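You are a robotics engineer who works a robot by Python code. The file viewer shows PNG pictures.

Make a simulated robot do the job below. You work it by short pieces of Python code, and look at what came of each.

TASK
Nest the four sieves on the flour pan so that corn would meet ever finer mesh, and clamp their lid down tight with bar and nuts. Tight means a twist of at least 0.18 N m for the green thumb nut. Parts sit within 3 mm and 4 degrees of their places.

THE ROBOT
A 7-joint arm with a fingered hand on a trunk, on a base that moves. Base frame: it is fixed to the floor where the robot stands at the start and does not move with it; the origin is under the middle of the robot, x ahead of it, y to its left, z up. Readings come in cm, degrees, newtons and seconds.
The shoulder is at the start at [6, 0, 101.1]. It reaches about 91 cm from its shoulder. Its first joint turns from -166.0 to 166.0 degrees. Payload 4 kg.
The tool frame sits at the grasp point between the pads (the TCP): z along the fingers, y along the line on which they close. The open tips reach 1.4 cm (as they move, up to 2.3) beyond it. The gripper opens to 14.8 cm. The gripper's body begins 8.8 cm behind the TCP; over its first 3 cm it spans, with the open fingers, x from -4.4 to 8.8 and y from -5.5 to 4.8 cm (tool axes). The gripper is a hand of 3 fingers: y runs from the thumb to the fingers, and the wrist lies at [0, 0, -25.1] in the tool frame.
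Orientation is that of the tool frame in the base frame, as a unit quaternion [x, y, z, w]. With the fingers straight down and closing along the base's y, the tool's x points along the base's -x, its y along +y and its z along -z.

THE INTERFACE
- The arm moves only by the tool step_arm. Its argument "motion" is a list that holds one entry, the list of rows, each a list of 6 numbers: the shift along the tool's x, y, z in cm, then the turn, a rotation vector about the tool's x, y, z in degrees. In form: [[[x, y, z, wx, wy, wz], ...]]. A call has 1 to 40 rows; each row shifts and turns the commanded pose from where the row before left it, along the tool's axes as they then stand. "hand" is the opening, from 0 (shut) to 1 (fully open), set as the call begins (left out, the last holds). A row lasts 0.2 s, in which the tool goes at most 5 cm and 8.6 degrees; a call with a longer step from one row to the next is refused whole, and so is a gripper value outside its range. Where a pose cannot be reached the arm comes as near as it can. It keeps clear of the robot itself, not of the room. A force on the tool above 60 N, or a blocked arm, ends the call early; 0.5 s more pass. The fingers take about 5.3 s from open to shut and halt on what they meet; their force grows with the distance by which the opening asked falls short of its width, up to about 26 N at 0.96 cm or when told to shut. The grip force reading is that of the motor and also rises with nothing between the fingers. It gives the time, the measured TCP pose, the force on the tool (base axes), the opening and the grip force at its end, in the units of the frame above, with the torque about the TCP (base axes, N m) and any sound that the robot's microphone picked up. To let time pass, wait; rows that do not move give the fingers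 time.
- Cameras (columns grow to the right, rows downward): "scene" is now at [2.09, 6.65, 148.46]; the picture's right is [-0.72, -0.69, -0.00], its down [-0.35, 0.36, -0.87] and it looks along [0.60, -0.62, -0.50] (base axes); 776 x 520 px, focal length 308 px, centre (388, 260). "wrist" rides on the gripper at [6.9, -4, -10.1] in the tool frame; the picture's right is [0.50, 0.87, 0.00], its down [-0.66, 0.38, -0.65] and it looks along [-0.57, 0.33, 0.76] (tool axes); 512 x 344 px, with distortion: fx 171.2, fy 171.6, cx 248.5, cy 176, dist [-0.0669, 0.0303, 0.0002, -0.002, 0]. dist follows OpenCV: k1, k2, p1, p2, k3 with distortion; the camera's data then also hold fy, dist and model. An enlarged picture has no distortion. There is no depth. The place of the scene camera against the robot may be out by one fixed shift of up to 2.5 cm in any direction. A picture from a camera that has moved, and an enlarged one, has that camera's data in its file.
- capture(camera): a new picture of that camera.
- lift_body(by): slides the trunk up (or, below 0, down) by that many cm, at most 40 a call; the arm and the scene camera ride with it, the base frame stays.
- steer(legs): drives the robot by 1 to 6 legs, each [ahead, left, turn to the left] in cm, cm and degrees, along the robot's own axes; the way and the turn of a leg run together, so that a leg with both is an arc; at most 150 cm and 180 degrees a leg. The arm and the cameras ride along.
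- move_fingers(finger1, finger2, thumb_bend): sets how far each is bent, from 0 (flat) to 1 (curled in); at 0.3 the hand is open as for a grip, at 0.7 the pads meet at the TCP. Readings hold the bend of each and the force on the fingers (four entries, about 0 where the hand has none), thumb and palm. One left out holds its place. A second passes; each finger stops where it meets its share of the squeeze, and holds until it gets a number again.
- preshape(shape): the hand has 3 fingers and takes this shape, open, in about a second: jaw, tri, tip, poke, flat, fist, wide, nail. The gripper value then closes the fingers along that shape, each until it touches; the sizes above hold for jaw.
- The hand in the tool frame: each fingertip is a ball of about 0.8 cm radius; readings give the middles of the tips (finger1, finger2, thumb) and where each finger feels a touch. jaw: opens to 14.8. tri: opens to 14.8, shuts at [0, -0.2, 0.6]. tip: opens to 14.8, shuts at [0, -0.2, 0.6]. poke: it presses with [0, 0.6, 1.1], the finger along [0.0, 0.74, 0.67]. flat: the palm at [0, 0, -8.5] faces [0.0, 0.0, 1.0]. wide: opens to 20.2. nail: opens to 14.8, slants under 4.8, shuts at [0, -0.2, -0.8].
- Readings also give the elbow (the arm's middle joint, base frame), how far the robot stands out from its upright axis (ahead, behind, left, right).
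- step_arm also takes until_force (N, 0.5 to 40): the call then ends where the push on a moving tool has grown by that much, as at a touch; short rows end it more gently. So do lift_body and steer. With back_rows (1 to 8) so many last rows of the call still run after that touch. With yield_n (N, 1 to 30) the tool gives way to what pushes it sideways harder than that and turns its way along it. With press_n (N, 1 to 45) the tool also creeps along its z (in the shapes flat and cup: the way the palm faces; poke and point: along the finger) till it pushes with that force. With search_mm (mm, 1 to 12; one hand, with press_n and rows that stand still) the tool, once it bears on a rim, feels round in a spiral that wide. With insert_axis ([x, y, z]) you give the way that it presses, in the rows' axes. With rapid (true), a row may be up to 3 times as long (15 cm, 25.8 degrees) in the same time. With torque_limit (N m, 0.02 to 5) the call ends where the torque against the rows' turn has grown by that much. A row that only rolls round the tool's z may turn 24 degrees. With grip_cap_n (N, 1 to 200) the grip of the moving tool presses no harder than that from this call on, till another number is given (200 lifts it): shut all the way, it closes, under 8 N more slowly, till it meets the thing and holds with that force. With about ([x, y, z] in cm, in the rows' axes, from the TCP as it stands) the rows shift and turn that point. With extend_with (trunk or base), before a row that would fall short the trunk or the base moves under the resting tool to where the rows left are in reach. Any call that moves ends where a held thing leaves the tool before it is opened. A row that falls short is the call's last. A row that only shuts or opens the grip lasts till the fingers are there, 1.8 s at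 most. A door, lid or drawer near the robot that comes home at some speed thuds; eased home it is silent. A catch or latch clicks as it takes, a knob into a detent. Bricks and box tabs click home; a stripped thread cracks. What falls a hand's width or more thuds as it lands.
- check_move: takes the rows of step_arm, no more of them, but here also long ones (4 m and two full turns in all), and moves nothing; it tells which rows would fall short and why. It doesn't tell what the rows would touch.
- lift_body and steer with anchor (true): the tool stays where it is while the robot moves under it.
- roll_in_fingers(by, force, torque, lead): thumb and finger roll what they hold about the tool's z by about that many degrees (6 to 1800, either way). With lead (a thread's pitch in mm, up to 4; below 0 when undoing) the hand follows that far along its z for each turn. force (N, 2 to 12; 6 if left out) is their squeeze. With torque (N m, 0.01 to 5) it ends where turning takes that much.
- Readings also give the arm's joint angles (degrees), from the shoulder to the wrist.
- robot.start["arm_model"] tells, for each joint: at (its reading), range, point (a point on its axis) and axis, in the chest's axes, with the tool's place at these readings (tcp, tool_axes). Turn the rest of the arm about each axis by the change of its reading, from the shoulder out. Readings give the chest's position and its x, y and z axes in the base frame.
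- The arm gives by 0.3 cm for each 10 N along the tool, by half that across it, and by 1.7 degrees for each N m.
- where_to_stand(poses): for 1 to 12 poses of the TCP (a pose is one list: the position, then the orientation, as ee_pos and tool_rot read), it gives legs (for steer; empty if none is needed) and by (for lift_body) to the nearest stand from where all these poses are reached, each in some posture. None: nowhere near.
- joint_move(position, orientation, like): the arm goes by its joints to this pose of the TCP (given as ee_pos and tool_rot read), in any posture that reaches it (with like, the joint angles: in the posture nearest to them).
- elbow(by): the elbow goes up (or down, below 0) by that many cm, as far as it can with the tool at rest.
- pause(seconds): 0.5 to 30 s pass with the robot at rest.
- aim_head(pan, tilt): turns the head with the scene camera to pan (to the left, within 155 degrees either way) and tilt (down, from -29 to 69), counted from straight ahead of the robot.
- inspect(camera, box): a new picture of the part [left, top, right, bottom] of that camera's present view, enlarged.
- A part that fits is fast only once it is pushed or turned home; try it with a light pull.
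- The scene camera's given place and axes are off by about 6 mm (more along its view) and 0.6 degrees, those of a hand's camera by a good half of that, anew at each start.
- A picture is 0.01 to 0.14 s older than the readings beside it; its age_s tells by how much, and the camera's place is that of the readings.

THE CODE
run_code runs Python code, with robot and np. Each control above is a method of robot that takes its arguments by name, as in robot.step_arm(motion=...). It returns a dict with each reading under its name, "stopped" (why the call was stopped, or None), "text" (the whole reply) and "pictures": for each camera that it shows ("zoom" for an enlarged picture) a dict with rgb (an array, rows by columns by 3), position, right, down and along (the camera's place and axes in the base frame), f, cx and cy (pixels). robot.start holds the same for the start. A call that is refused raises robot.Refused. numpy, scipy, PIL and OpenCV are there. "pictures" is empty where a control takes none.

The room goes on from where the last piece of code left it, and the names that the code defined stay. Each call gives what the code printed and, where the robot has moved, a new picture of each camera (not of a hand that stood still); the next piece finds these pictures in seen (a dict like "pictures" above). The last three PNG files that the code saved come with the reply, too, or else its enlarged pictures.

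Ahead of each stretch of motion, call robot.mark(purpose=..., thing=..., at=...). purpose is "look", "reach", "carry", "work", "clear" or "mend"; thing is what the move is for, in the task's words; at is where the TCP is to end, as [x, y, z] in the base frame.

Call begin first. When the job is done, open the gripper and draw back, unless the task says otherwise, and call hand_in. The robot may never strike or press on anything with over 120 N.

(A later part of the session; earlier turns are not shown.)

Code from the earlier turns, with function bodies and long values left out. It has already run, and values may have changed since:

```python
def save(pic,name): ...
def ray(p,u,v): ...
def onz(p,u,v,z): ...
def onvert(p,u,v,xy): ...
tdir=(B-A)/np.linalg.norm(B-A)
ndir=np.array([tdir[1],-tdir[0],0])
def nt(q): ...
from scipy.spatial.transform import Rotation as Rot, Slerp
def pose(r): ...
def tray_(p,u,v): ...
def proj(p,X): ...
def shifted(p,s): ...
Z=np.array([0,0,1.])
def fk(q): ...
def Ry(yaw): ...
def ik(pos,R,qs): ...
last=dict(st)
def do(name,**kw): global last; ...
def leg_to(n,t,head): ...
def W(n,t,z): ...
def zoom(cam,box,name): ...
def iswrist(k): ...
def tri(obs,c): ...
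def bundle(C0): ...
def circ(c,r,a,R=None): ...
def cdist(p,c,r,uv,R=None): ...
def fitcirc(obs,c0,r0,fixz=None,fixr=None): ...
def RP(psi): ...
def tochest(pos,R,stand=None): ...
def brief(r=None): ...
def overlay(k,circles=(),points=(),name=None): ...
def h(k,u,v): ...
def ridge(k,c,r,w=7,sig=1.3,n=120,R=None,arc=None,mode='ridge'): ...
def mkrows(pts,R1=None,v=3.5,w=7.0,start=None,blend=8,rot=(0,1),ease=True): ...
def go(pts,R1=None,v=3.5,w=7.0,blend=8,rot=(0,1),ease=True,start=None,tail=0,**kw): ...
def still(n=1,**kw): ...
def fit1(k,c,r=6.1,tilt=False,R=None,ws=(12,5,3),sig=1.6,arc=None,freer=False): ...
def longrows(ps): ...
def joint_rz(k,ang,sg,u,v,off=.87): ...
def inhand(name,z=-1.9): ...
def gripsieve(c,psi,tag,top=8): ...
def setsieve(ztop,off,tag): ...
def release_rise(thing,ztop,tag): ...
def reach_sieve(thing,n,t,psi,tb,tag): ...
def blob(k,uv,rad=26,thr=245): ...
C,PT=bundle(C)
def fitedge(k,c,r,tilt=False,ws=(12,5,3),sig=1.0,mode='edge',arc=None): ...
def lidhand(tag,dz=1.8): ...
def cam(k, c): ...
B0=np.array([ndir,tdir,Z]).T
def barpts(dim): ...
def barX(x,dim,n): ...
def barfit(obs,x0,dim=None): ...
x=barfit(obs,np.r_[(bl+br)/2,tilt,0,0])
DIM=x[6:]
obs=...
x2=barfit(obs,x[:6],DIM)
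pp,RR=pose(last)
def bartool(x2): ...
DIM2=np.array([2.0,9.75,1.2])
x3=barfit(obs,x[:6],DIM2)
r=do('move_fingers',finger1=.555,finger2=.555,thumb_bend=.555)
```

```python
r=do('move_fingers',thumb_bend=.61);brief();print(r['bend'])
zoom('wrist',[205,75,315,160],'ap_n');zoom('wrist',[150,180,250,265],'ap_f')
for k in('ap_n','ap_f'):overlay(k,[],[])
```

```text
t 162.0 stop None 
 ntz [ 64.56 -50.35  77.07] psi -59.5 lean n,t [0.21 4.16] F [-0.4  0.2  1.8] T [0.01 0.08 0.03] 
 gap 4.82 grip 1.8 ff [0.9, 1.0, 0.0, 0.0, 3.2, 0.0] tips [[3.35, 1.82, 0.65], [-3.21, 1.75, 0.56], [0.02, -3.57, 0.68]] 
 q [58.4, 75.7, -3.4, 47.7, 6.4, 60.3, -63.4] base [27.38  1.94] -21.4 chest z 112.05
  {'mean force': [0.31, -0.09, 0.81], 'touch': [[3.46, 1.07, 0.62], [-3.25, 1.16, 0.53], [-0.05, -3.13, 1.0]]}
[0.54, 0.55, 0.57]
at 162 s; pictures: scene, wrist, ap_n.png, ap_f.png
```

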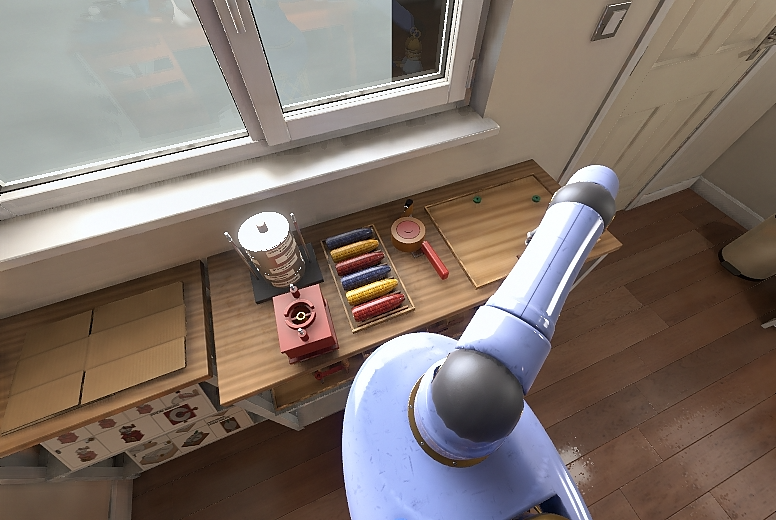

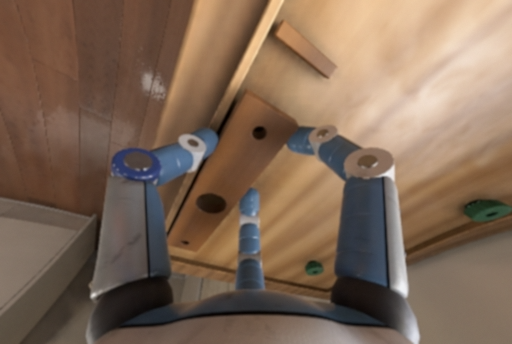

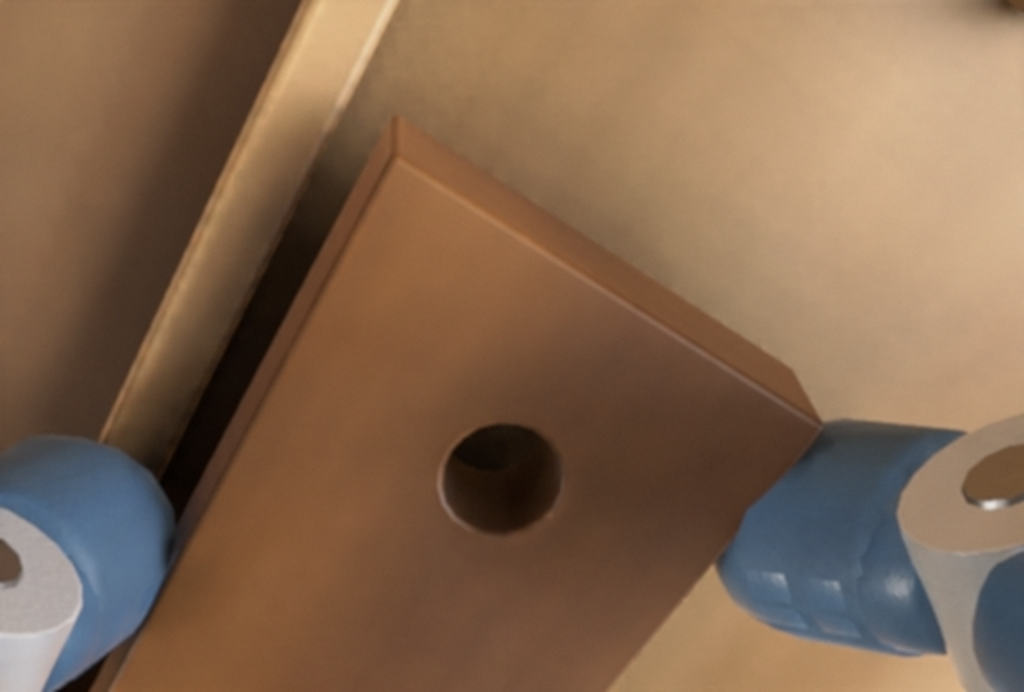

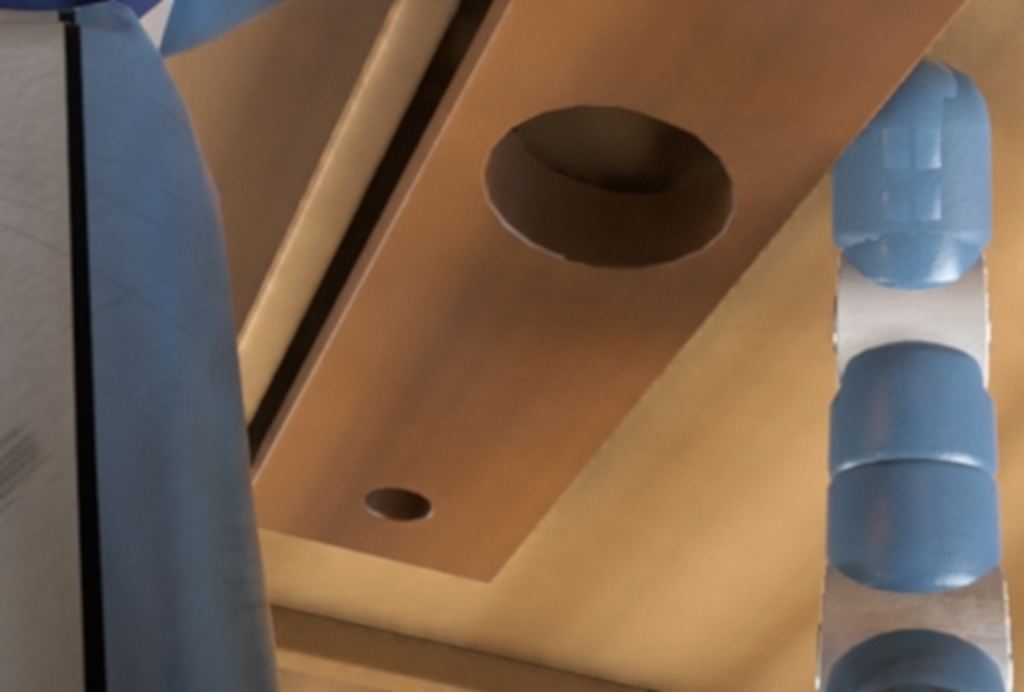

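```python
r=do('move_fingers',finger1=.59,finger2=.59,thumb_bend=.61);brief();print(r['bend'])
zoom('wrist',[130,60,400,280],'aq_w');overlay('aq_w',[],[])
```

```text
t 162.9 stop None 
 ntz [ 64.38 -50.31  77.07] psi -59.5 lean n,t [0.11 4.22] F [-4.8  0.1  2.2] T [ 0.01  0.08 -0.02] 
 gap 4.72 grip 5.2 ff [1.1, 1.9, 0.0, 0.0, 7.9, 0.1] tips [[3.17, 1.97, 0.66], [-3.1, 1.91, 0.66], [0.04, -3.21, 0.59]] 
 q [58.5, 75.7, -3.4, 47.9, 6.3, 60.3, -63.4] base [27.37  1.94] -21.4 chest z 112.0
  {'mean force': [-2.3, 0.9, 1.29], 'touch': [[3.14, 1.3, 0.7], [-3.09, 1.28, 0.8], [-0.1, -3.29, 1.32]]}
[0.54, 0.55, 0.58]
at 163 s; pictures: scene, wrist, aq_w.png
```

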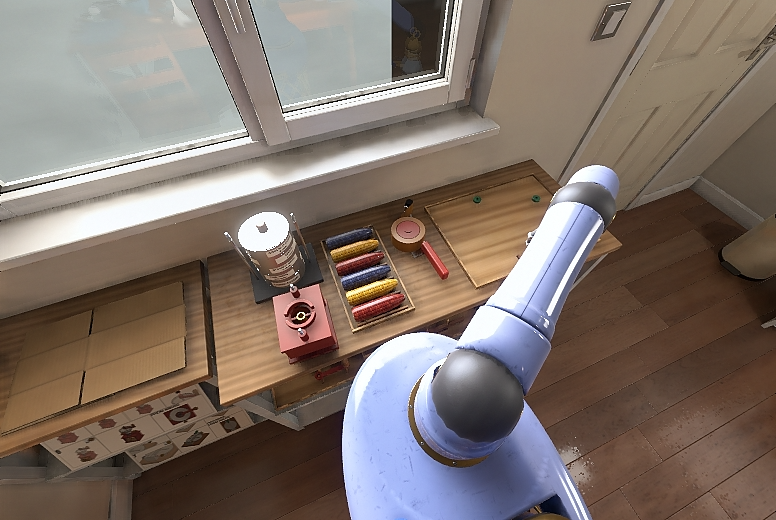

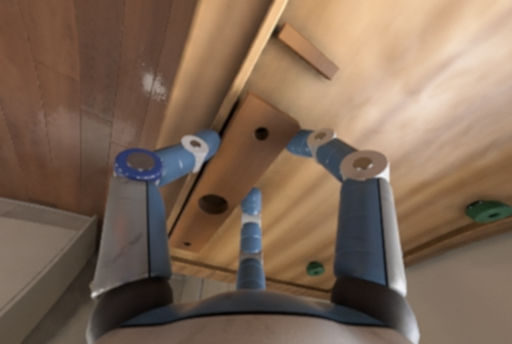

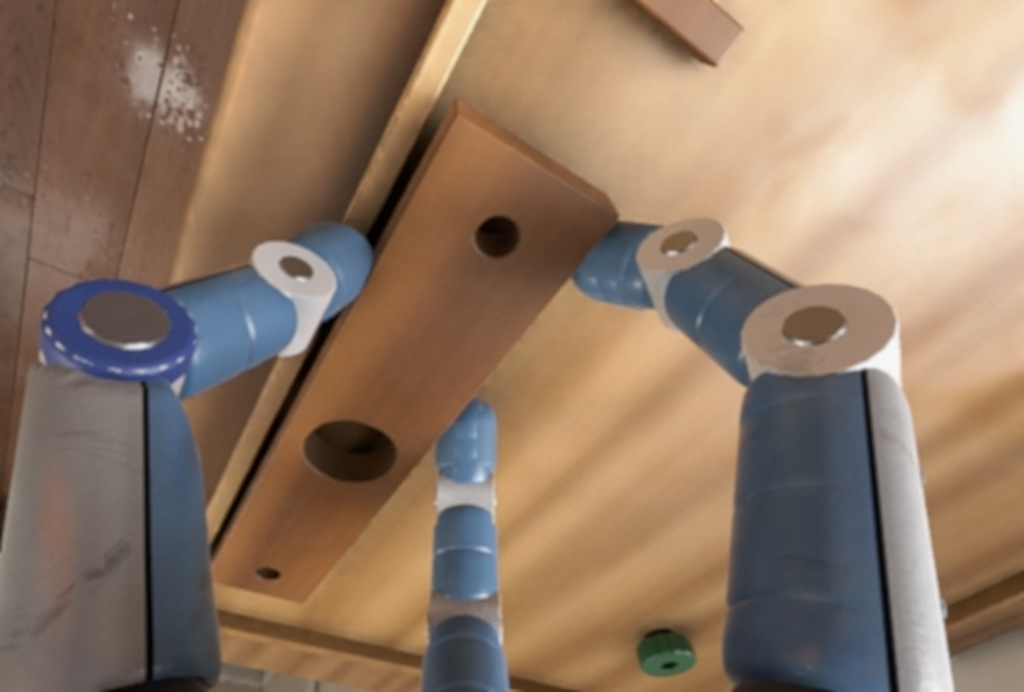

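```python
pp,RR=pose(last)
r=go([pp+Z*.6],None,v=.1,ease=False,tail=3);print(r['bend'])
zoom('wrist',[130,60,400,280],'ar_w');overlay('ar_w',[],[])
```

```text
t 164.8 stop None 
 ntz [ 64.7  -50.4   77.69] psi -59.5 lean n,t [0.27 4.25] F [-0.   0.6  0.2] T [ 0.03  0.01 -0.03] 
 gap 4.65 grip 5.5 ff [2.7, 2.9, 0.1, 0.0, 5.6, 0.0] tips [[3.23, 2.27, 0.8], [-3.04, 2.07, 0.7], [0.04, -3.04, 0.72]] 
 q [58.5, 74.9, -3.3, 48.3, 6.4, 60.6, -63.4] base [27.38  1.94] -21.4 chest z 112.0
  {'mean force': [0.0, 0.07, -0.72], 'touch': [[3.2, 1.45, 0.8], [-3.06, 1.52, 0.77], [-0.02, -2.5, 0.61]], "joints allow a turn about the tool's z of": [250.0, -120.0]}
[0.53, 0.54, 0.58]
at 165 s; pictures: scene, wrist, ar_w.png
```

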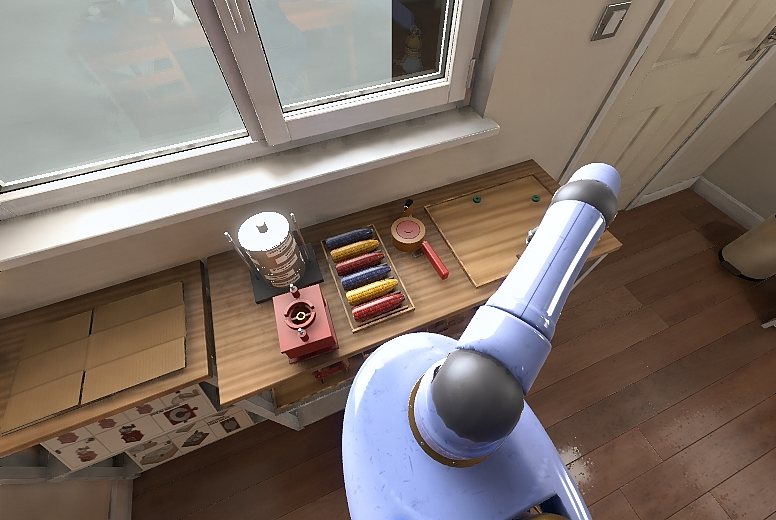

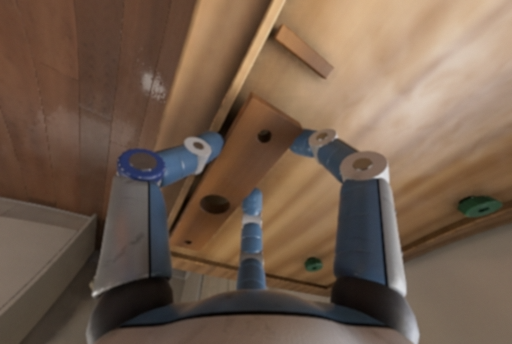

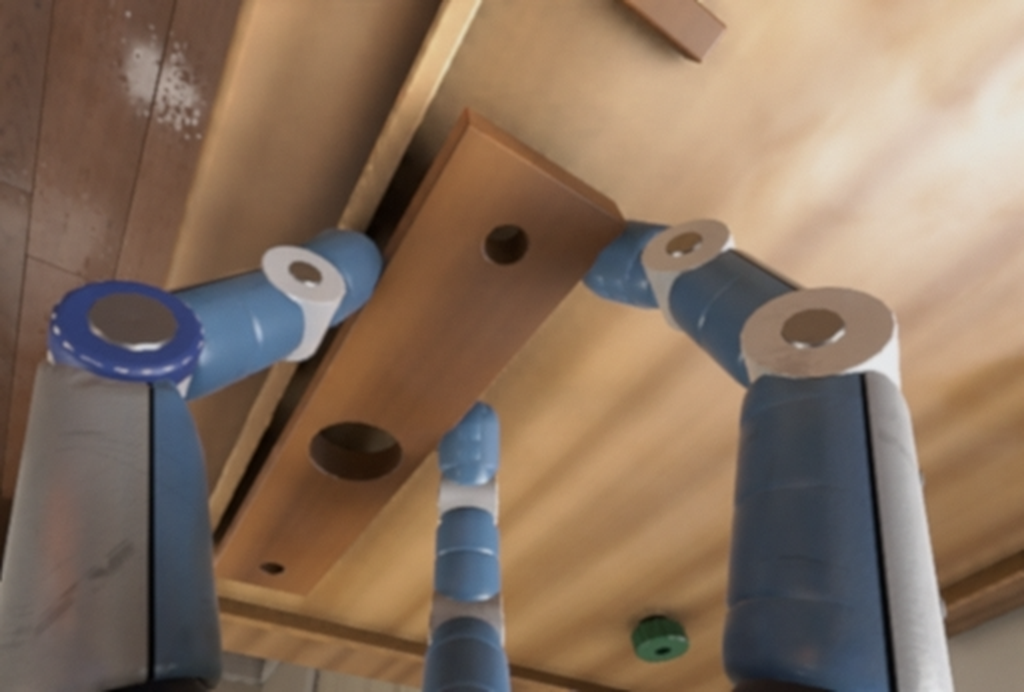

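```python
obs=[('fl',h('ar_w',469,122)),('bl',h('ar_w',626,222)),('L',h('ar_w',506,245)),('R',h('ar_w',273,568)),('br',h('ar_w',309,594)),('C',h('ar_w',355,451))]
x2=barfit(obs,x2[:6],DIM);bartool(x2)
robot.mark(purpose='carry',thing='bar',at=W(88.6,31.6,96.2).tolist())
pp,RR=pose(last)
def barR(x): return Rot.from_matrix(B0@Rot.from_rotvec(np.radians(x[3:6])).as_matrix()@B0.T)
R1=barR(x2).inv()*RR
r=go([pp+W(.7,.3,4)],R1,v=1.0)
zoom('wrist',[205,75,315,160],'as_n');zoom('wrist',[150,180,250,265],'as_f');zoom('wrist',[130,60,400,280],'as_w')
for k in('as_w','as_n','as_f'):overlay(k,[],[])
```

```text
bar [ 64.175 -55.75   77.36 ] rot(n,t,z) [ 4.142  2.236 -0.021] [] res [-0.3  0.8  0.6 -0.1 -0.3 -0.9  0.3 -0.4 -0.9  0.2  0.5  0.5]
fl [ 4.33  -2.426 -0.136]
bl [4.293 1.467 0.034]
L [ 2.64  -0.495 -0.054]
C [-5.36  -0.57  -0.071]
R [-13.36   -0.645  -0.087]
flb [ 4.328 -2.476  0.997]
t 166.5 stop None 
 ntz [ 65.4  -49.88  81.61] psi -59.4 lean n,t [ 2.45 -0.28] F [-0.2  0.7 -0.6] T [ 0.04 -0.   -0.02] 
 gap 4.65 grip 5.7 ff [2.7, 2.8, 0.0, 0.0, 5.6, 0.0] tips [[3.23, 2.27, 0.8], [-3.04, 2.07, 0.7], [0.04, -3.04, 0.72]] 
 q [57.2, 65.4, -3.4, 60.7, 6.3, 52.7, -63.1] base [27.38  1.94] -21.4 chest z 112.0
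  {'touch': [[3.17, 1.53, 0.8], [-3.12, 1.59, 0.67], [0.03, -2.46, 0.7]], "joints allow a turn about the tool's z of": [260.0, -130.0]}
at 167 s; pictures: scene, wrist, as_w.png, as_n.png, as_f.png
```

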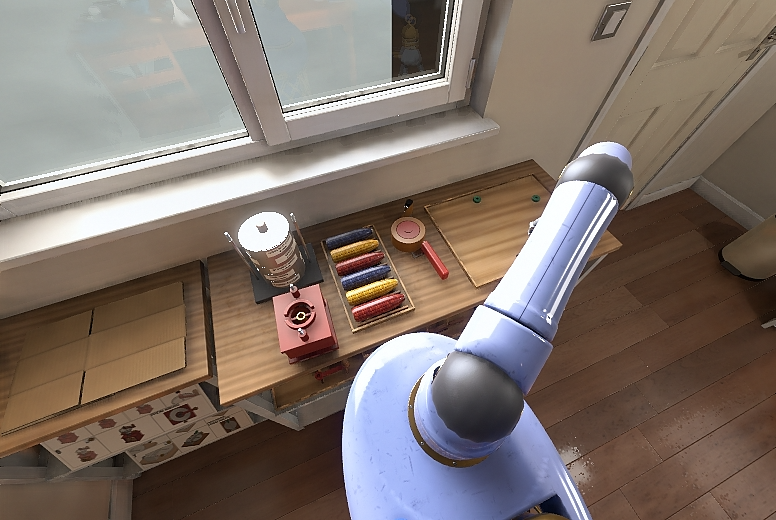

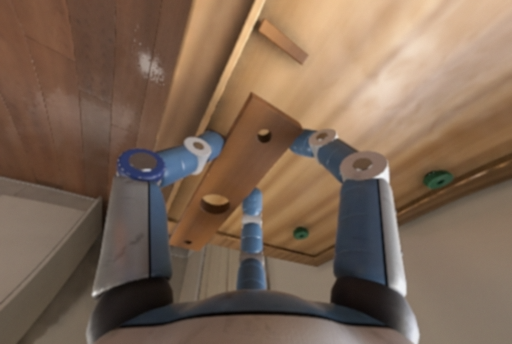

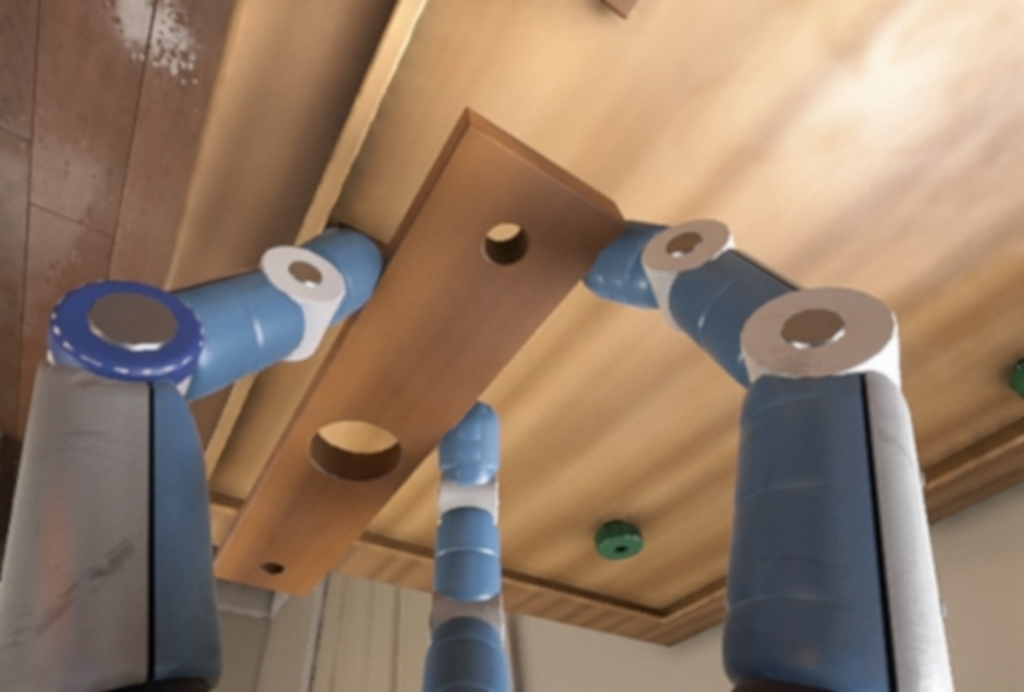

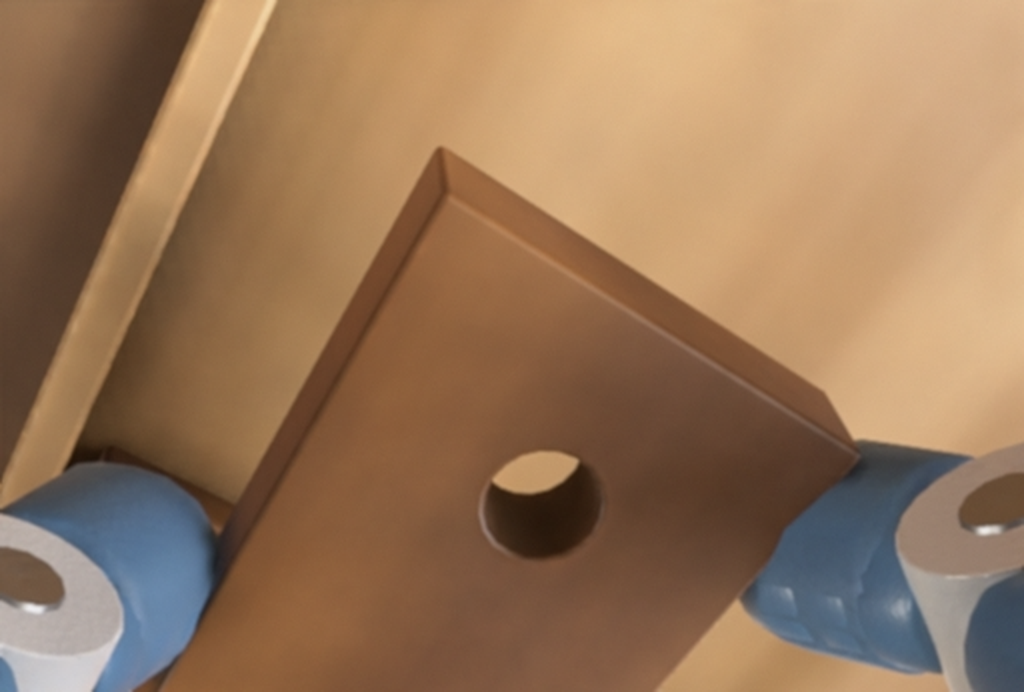

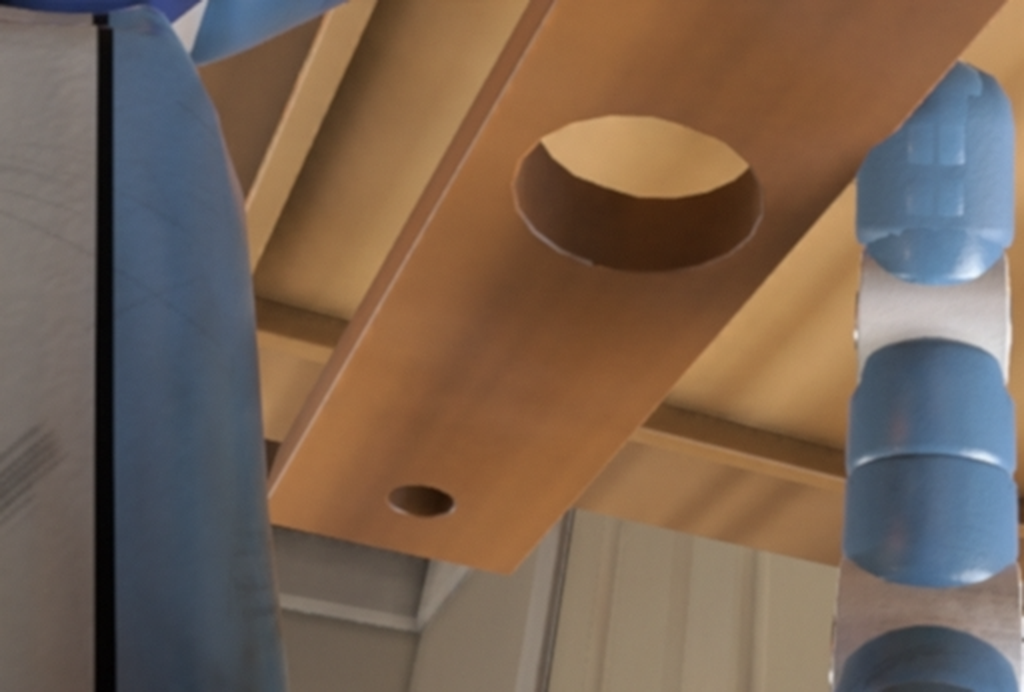

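```python
zoom('wrist',[258,205,343,261],'as_nut2');zoom('wrist',[395,151,480,207],'as_nut1')
obs=[('fl',h('as_n',447,194)),('bl',h('as_n',861,456)),('flb',h('as_n',441,146)),('blb',h('as_n',824,392)),('L',h('as_n',541,504)),('R',h('as_f',422,501)),('br',h('as_f',512,575))]
x2=barfit(obs,np.r_[x2[:3]+Z*4,0,0,0],DIM);bartool(x2);pp,RR=pose(last)
BC=RR.inv().apply(x2[:3]-pp);RBH=RR.inv()*barR(x2)
pl,pr=W(88.01,34.26,97.44),W(88.06,18.26,97.44)
yaw=np.degrees(np.arctan2(-(pl-pr)@ndir,(pl-pr)@tdir));print('post line yaw',yaw)
R1=Rot.from_euler('z',yaw*.5,degrees=True)*RBH.inv()
tg=(pl+pr)/2+Z*(1.13+1.3)-R1.apply(BC);print(nt(tg))
t_=robot.check_move(motion=longrows([(W(70,-40,92),R1),(W(84,0,101.5),R1),(tg+Z,R1),(tg-Z*4,R1)]))['text'];print(t_)
if 'every row' in t_:
    r=go([pp+W(2,4,7),W(84,2,101.5),tg+W(-.3,-4,1.3),tg],R1,v=2.6,blend=9)
    zoom('wrist',[205,75,315,160],'at_n');zoom('wrist',[150,180,250,265],'at_f');zoom('scene',[195,190,315,270],'at_s')
    for k in('at_n','at_f'):overlay(k,[],[pl,pr])
```

```text
bar [ 64.892 -55.269  81.714] rot(n,t,z) [-0.423 -1.101 -0.064] [] res [-0.3 -0.2 -0.4 -1.5 -0.1  0.4  0.6  0.5  0.5  0.9  0.4 -0.  -0.8 -0.2]
fl [ 4.313 -2.397 -0.12 ]
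bl [ 4.27   1.499 -0.029]
L [ 2.62  -0.468 -0.079]
C [-5.379 -0.557 -0.099]
R [-13.379  -0.647  -0.119]
flb [ 4.311 -2.423  1.013]
post line yaw 0.1790487281389676
[88.525 31.646 99.796]
every row is in reach
fingertips at the last pose, as now bent (base frame): [[97.1, 0.2, 95.4], [94.9, -5.7, 95.4], [91.0, -1.0, 95.3]]
t 174.4 stop None 
 ntz [ 88.57  31.42 100.06] psi -59.6 lean n,t [1.59 0.3 ] F [-0.7 -0.2 -1.6] T [ 0.02  0.02 -0.01] 
 gap 4.65 grip 5.4 ff [2.6, 2.9, 0.0, 0.0, 5.6, 0.1] tips [[3.23, 2.27, 0.8], [-3.04, 2.07, 0.7], [0.02, -3.11, 0.55]] 
 q [-27.7, 54.7, 1.6, 47.6, -1.8, 76.2, 28.3] base [27.38  1.94] -21.4 chest z 112.1
  {'touch': [[3.24, 1.48, 0.79], [-3.1, 1.47, 0.66], [0.04, -2.5, 0.62]], "joints allow a turn about the tool's z of": [160.0, -210.0]}
at 174 s; pictures: scene, wrist, at_s.png, at_n.png, at_f.png
```

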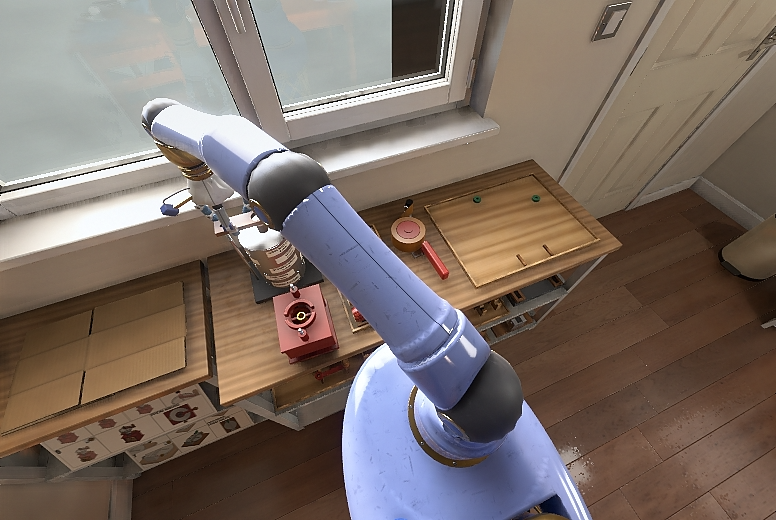

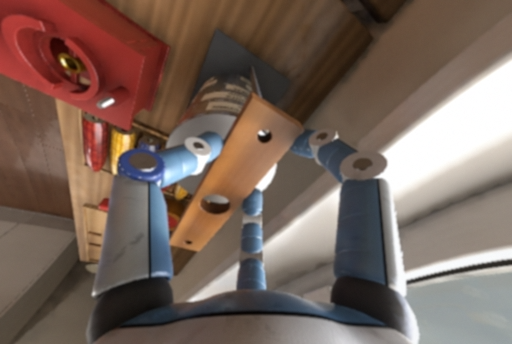

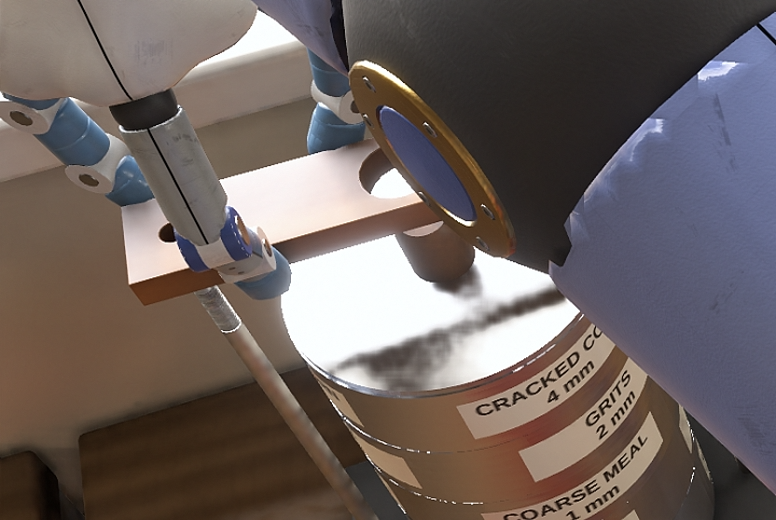

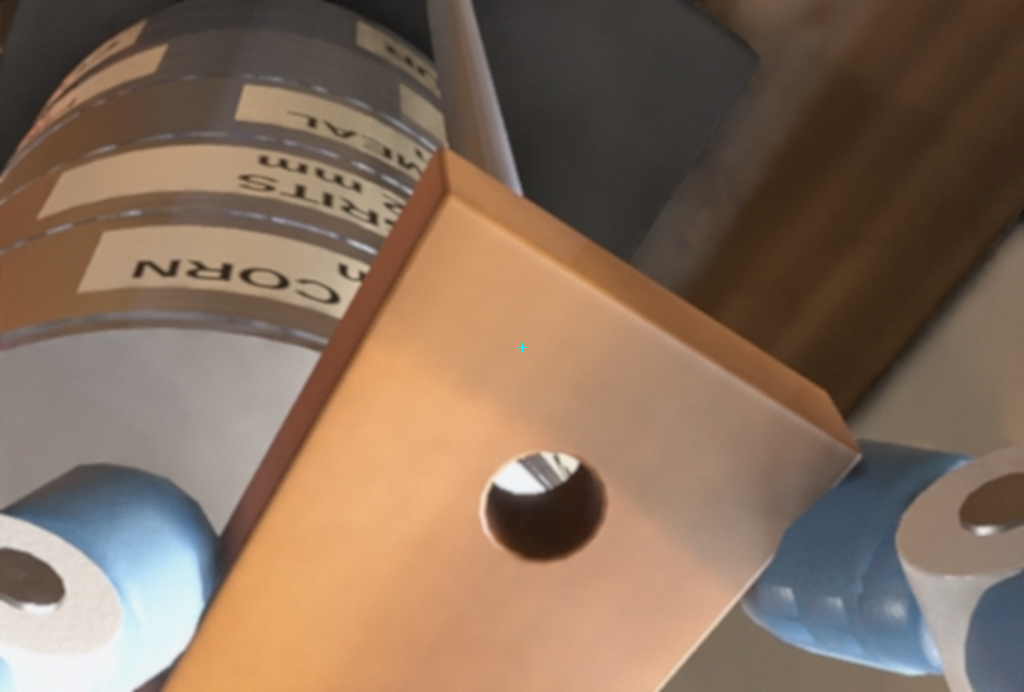

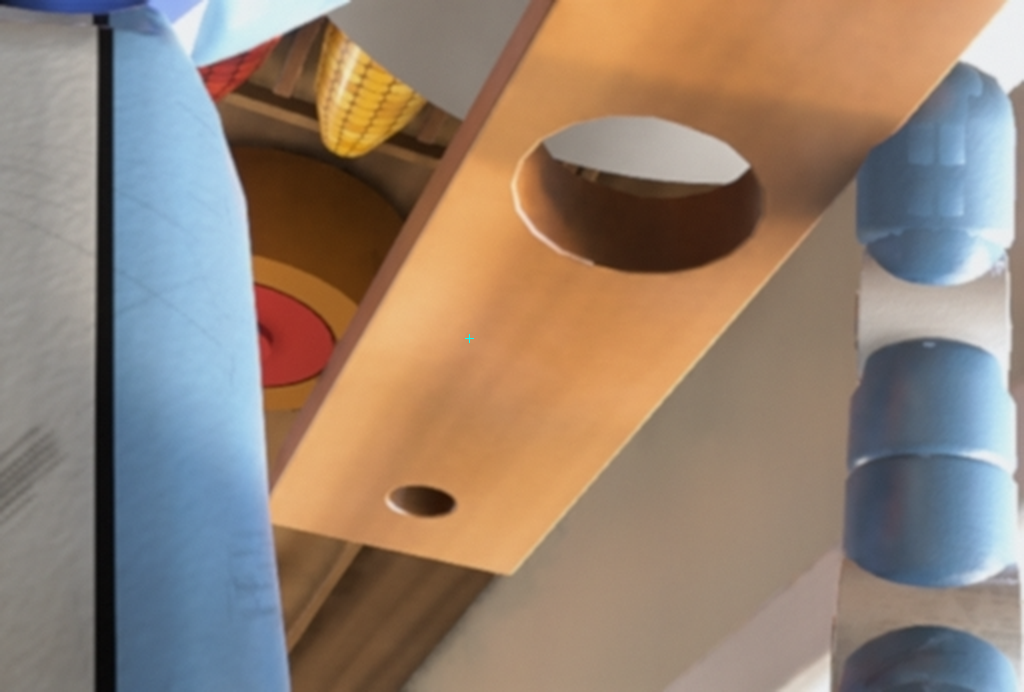

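```python
obs=[('fl',h('at_n',448,195)),('bl',h('at_n',862,456)),('flb',h('at_n',442,147)),('blb',h('at_n',825,392)),('L',h('at_n',543,505)),('R',h('at_f',422,501)),('br',h('at_f',512,575))]
x2=barfit(obs,np.r_[W(88,26.2,100),0,0,0],DIM);bartool(x2)
print('holes',nt(barX(x2,DIM,'Lb')),nt(barX(x2,DIM,'Rb')))
p=cam('at_n',C)
def axisoff(p,u,v,X):
    o,d=ray(p,u,v);nn=np.cross(d,Z);nn/=np.linalg.norm(nn);t=((X-o)[:2]@d[:2])/(d[:2]@d[:2]);return nt(nn*((o-X)@nn))[:2],round((o+d*t)[2],1)
for u,v in[(449.5,0),(476,140)]:print('wrist: post seen minus model',axisoff(p,*h('',u,v)[1:],pl))
zoom('wrist',[160,20,310,140],'at_w');zoom('scene',[210,215,255,265],'at_s2')
overlay('at_w',[(W(88.15,26.15,94.77),6.22)],[pl-Z*i for i in range(0,22,2)])
overlay('at_f',[(W(88.15,26.15,94.77),6.22)],[])
overlay('at_s2',[(W(88.15,26.15,94.77),6.22)],[pl-Z*i for i in range(0,22,2)]+[barX(x2,DIM,n) for n in('fl','bl','flb','L')])
```

```text
bar [ 88.053  26.044 100.124] rot(n,t,z) [ 0.172 -0.023 -0.239] [] res [-0.1 -0.2 -0.3 -1.2 -0.1  0.2  0.5  0.6  0.1  0.8  0.5  0.1 -0.7 -0.3]
fl [ 4.317 -2.386 -0.137]
bl [ 4.272  1.509 -0.03 ]
L [ 2.623 -0.458 -0.087]
C [-5.377 -0.551 -0.106]
R [-13.376  -0.644  -0.125]
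flb [ 4.315 -2.417  0.997]
holes [88.087 34.047 99.014] [88.02  18.047 98.966]
wrist: post seen minus model (array([0.006, 0.006]), np.float64(81.2))
wrist: post seen minus model (array([-0.023, -0.023]), np.float64(90.4))
at 174 s; pictures: at_w.png, at_f.png, at_s2.png
```

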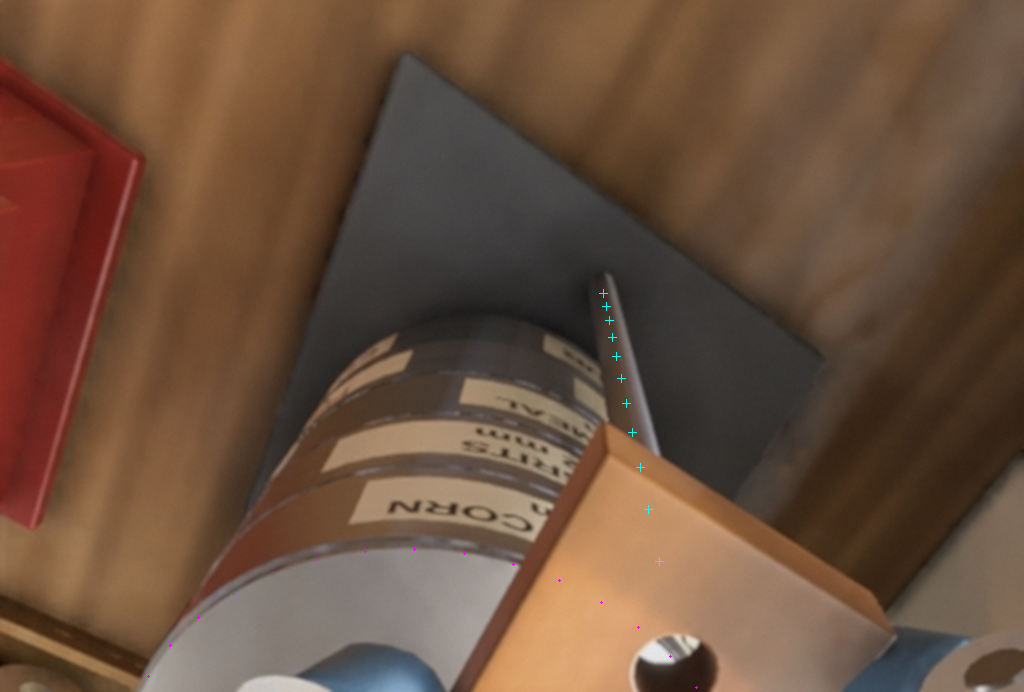

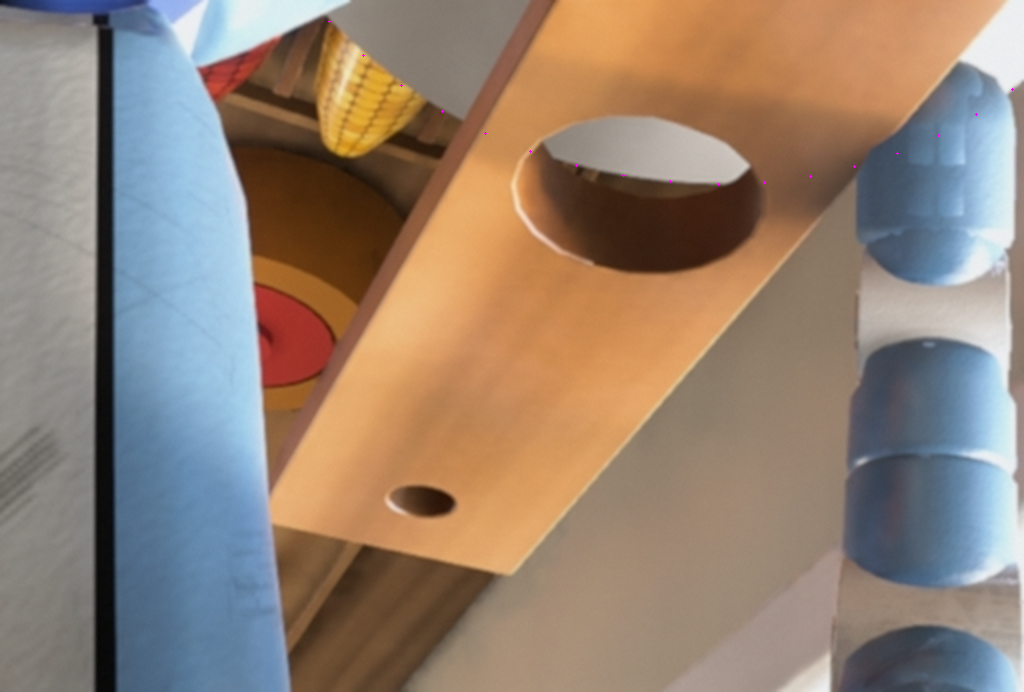

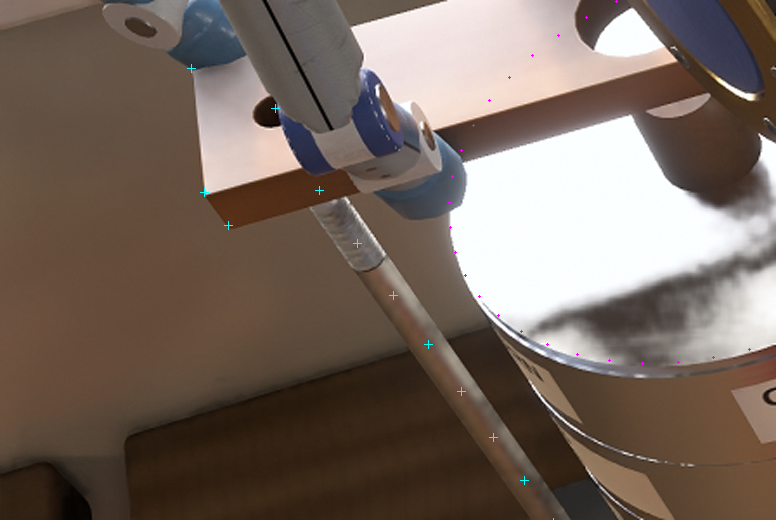

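```python
pp,RR=pose(last);Rz=Rot.from_euler('z',.3,degrees=True);R1=Rz*RR
p1=x2[:3]+Rz.apply(pp-x2[:3])+W(-.02,.18,0)
r=go([p1-Z*.9,p1-Z*2.35],R1,v=.2,blend=.3,rot=(0,.35),ease=False,until_force=2.5)
zoom('wrist',[205,75,315,160],'au_n');zoom('wrist',[150,180,250,265],'au_f');zoom('scene',[195,190,315,270],'au_s')
for k in('au_n','au_f'):overlay(k,[],[pl,pr])
```

```text
t 177.3 stop None 
 ntz [88.5  31.7  97.65] psi -59.1 lean n,t [1.53 0.21] F [-0.1  0.7 -0.8] T [ 0.04 -0.01  0.  ] 
 gap 4.65 grip 5.7 ff [2.6, 2.7, 0.0, 0.1, 5.8, 0.0] tips [[3.23, 2.27, 0.8], [-3.04, 2.07, 0.7], [0.02, -3.11, 0.55]] 
 q [-27.9, 56.0, 1.7, 49.4, -1.9, 73.1, 28.1] base [27.38  1.94] -21.4 chest z 112.1
  {'touch': [[3.3, 1.46, 0.76], [-3.13, 1.48, 0.72], [-0.03, -2.54, 0.71]], "joints allow a turn about the tool's z of": [160.0, -220.0]}
at 177 s; pictures: scene, wrist, au_s.png, au_n.png, au_f.png
```

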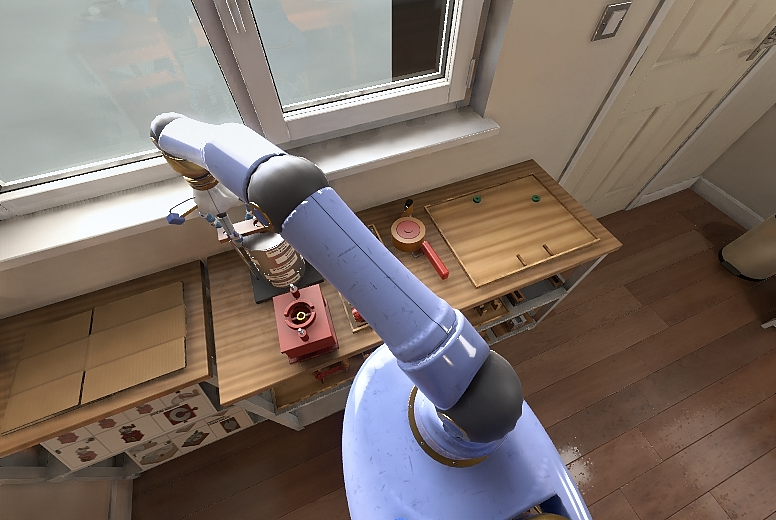

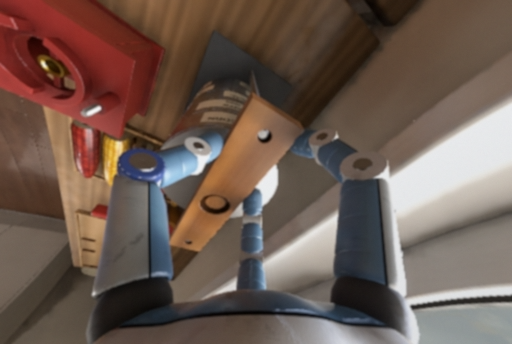

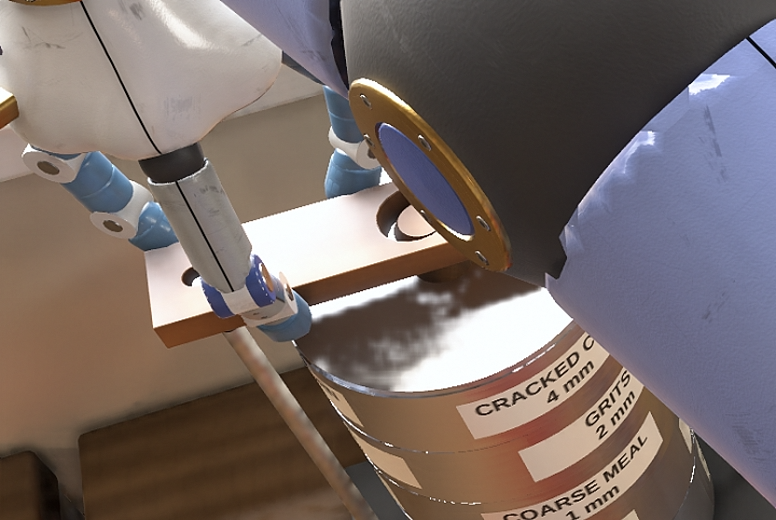

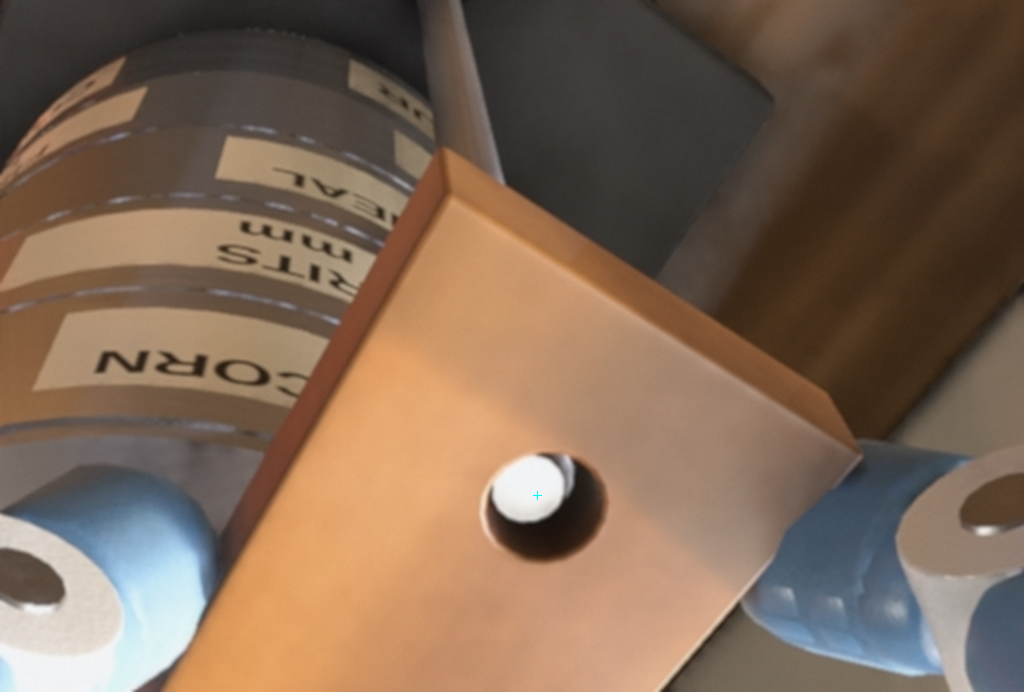

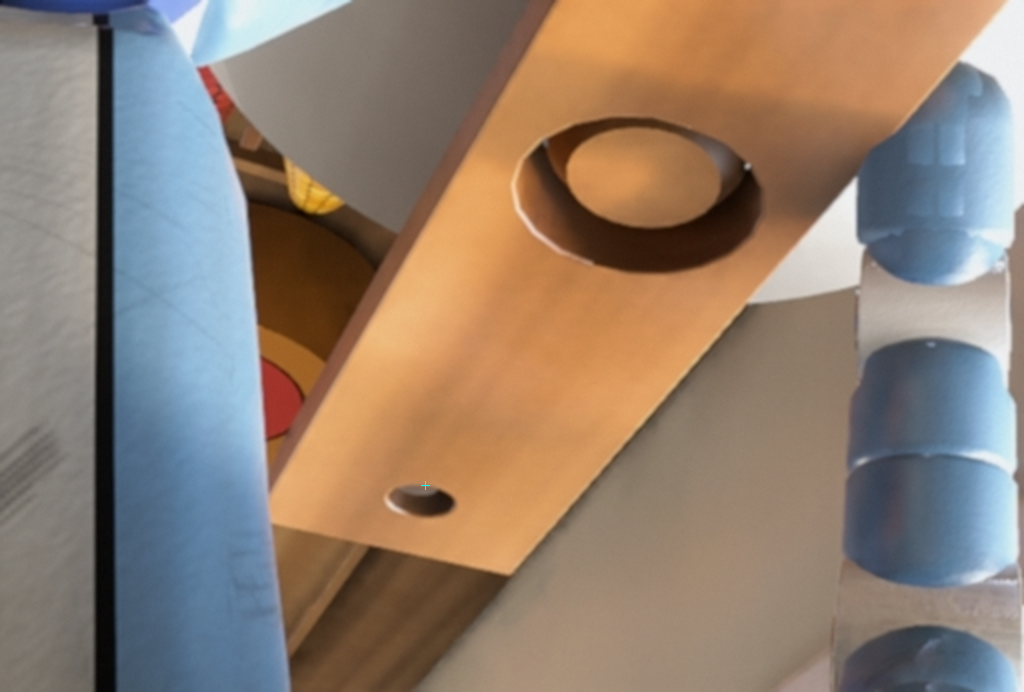

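```python
pp,RR=pose(last)
r=go([pp+W(-.05,0,-.3),pp+W(-.05,0,-2.1)],None,v=.15,blend=.1,ease=False,until_force=3)
zoom('wrist',[150,75,330,265],'av_w');zoom('scene',[195,190,315,270],'av_s');overlay('av_w',[],[])
```

```text
t 180.4 stop stopped in row 13: the force on the tool changed by as much as was asked; the commanded pose now lies on the row's line, as far along as the tool got 
 ntz [88.41 31.59 96.31] psi -59.1 lean n,t [1.53 0.21] F [-0.2  0.6  1.9] T [ 0.    0.05 -0.01] 
 gap 4.65 grip 6.6 ff [2.7, 3.1, 0.1, 0.1, 6.8, 0.0] tips [[3.23, 2.27, 0.8], [-3.04, 2.07, 0.7], [-0.04, -3.0, 0.73]] 
 q [-27.9, 56.5, 1.6, 50.9, -1.9, 71.1, 28.2] base [27.38  1.94] -21.4 chest z 112.1
  {'touch': [[3.2, 1.6, 0.76], [-3.11, 1.5, 0.9], [-0.12, -2.67, 1.0]], "joints allow a turn about the tool's z of": [160.0, -220.0], 'stopped in row 13': "the force on the tool changed by as much as was asked; the commanded pose now lies on the row's line, as far along as the tool got"}
at 180 s; pictures: scene, wrist, av_s.png, av_w.png
```

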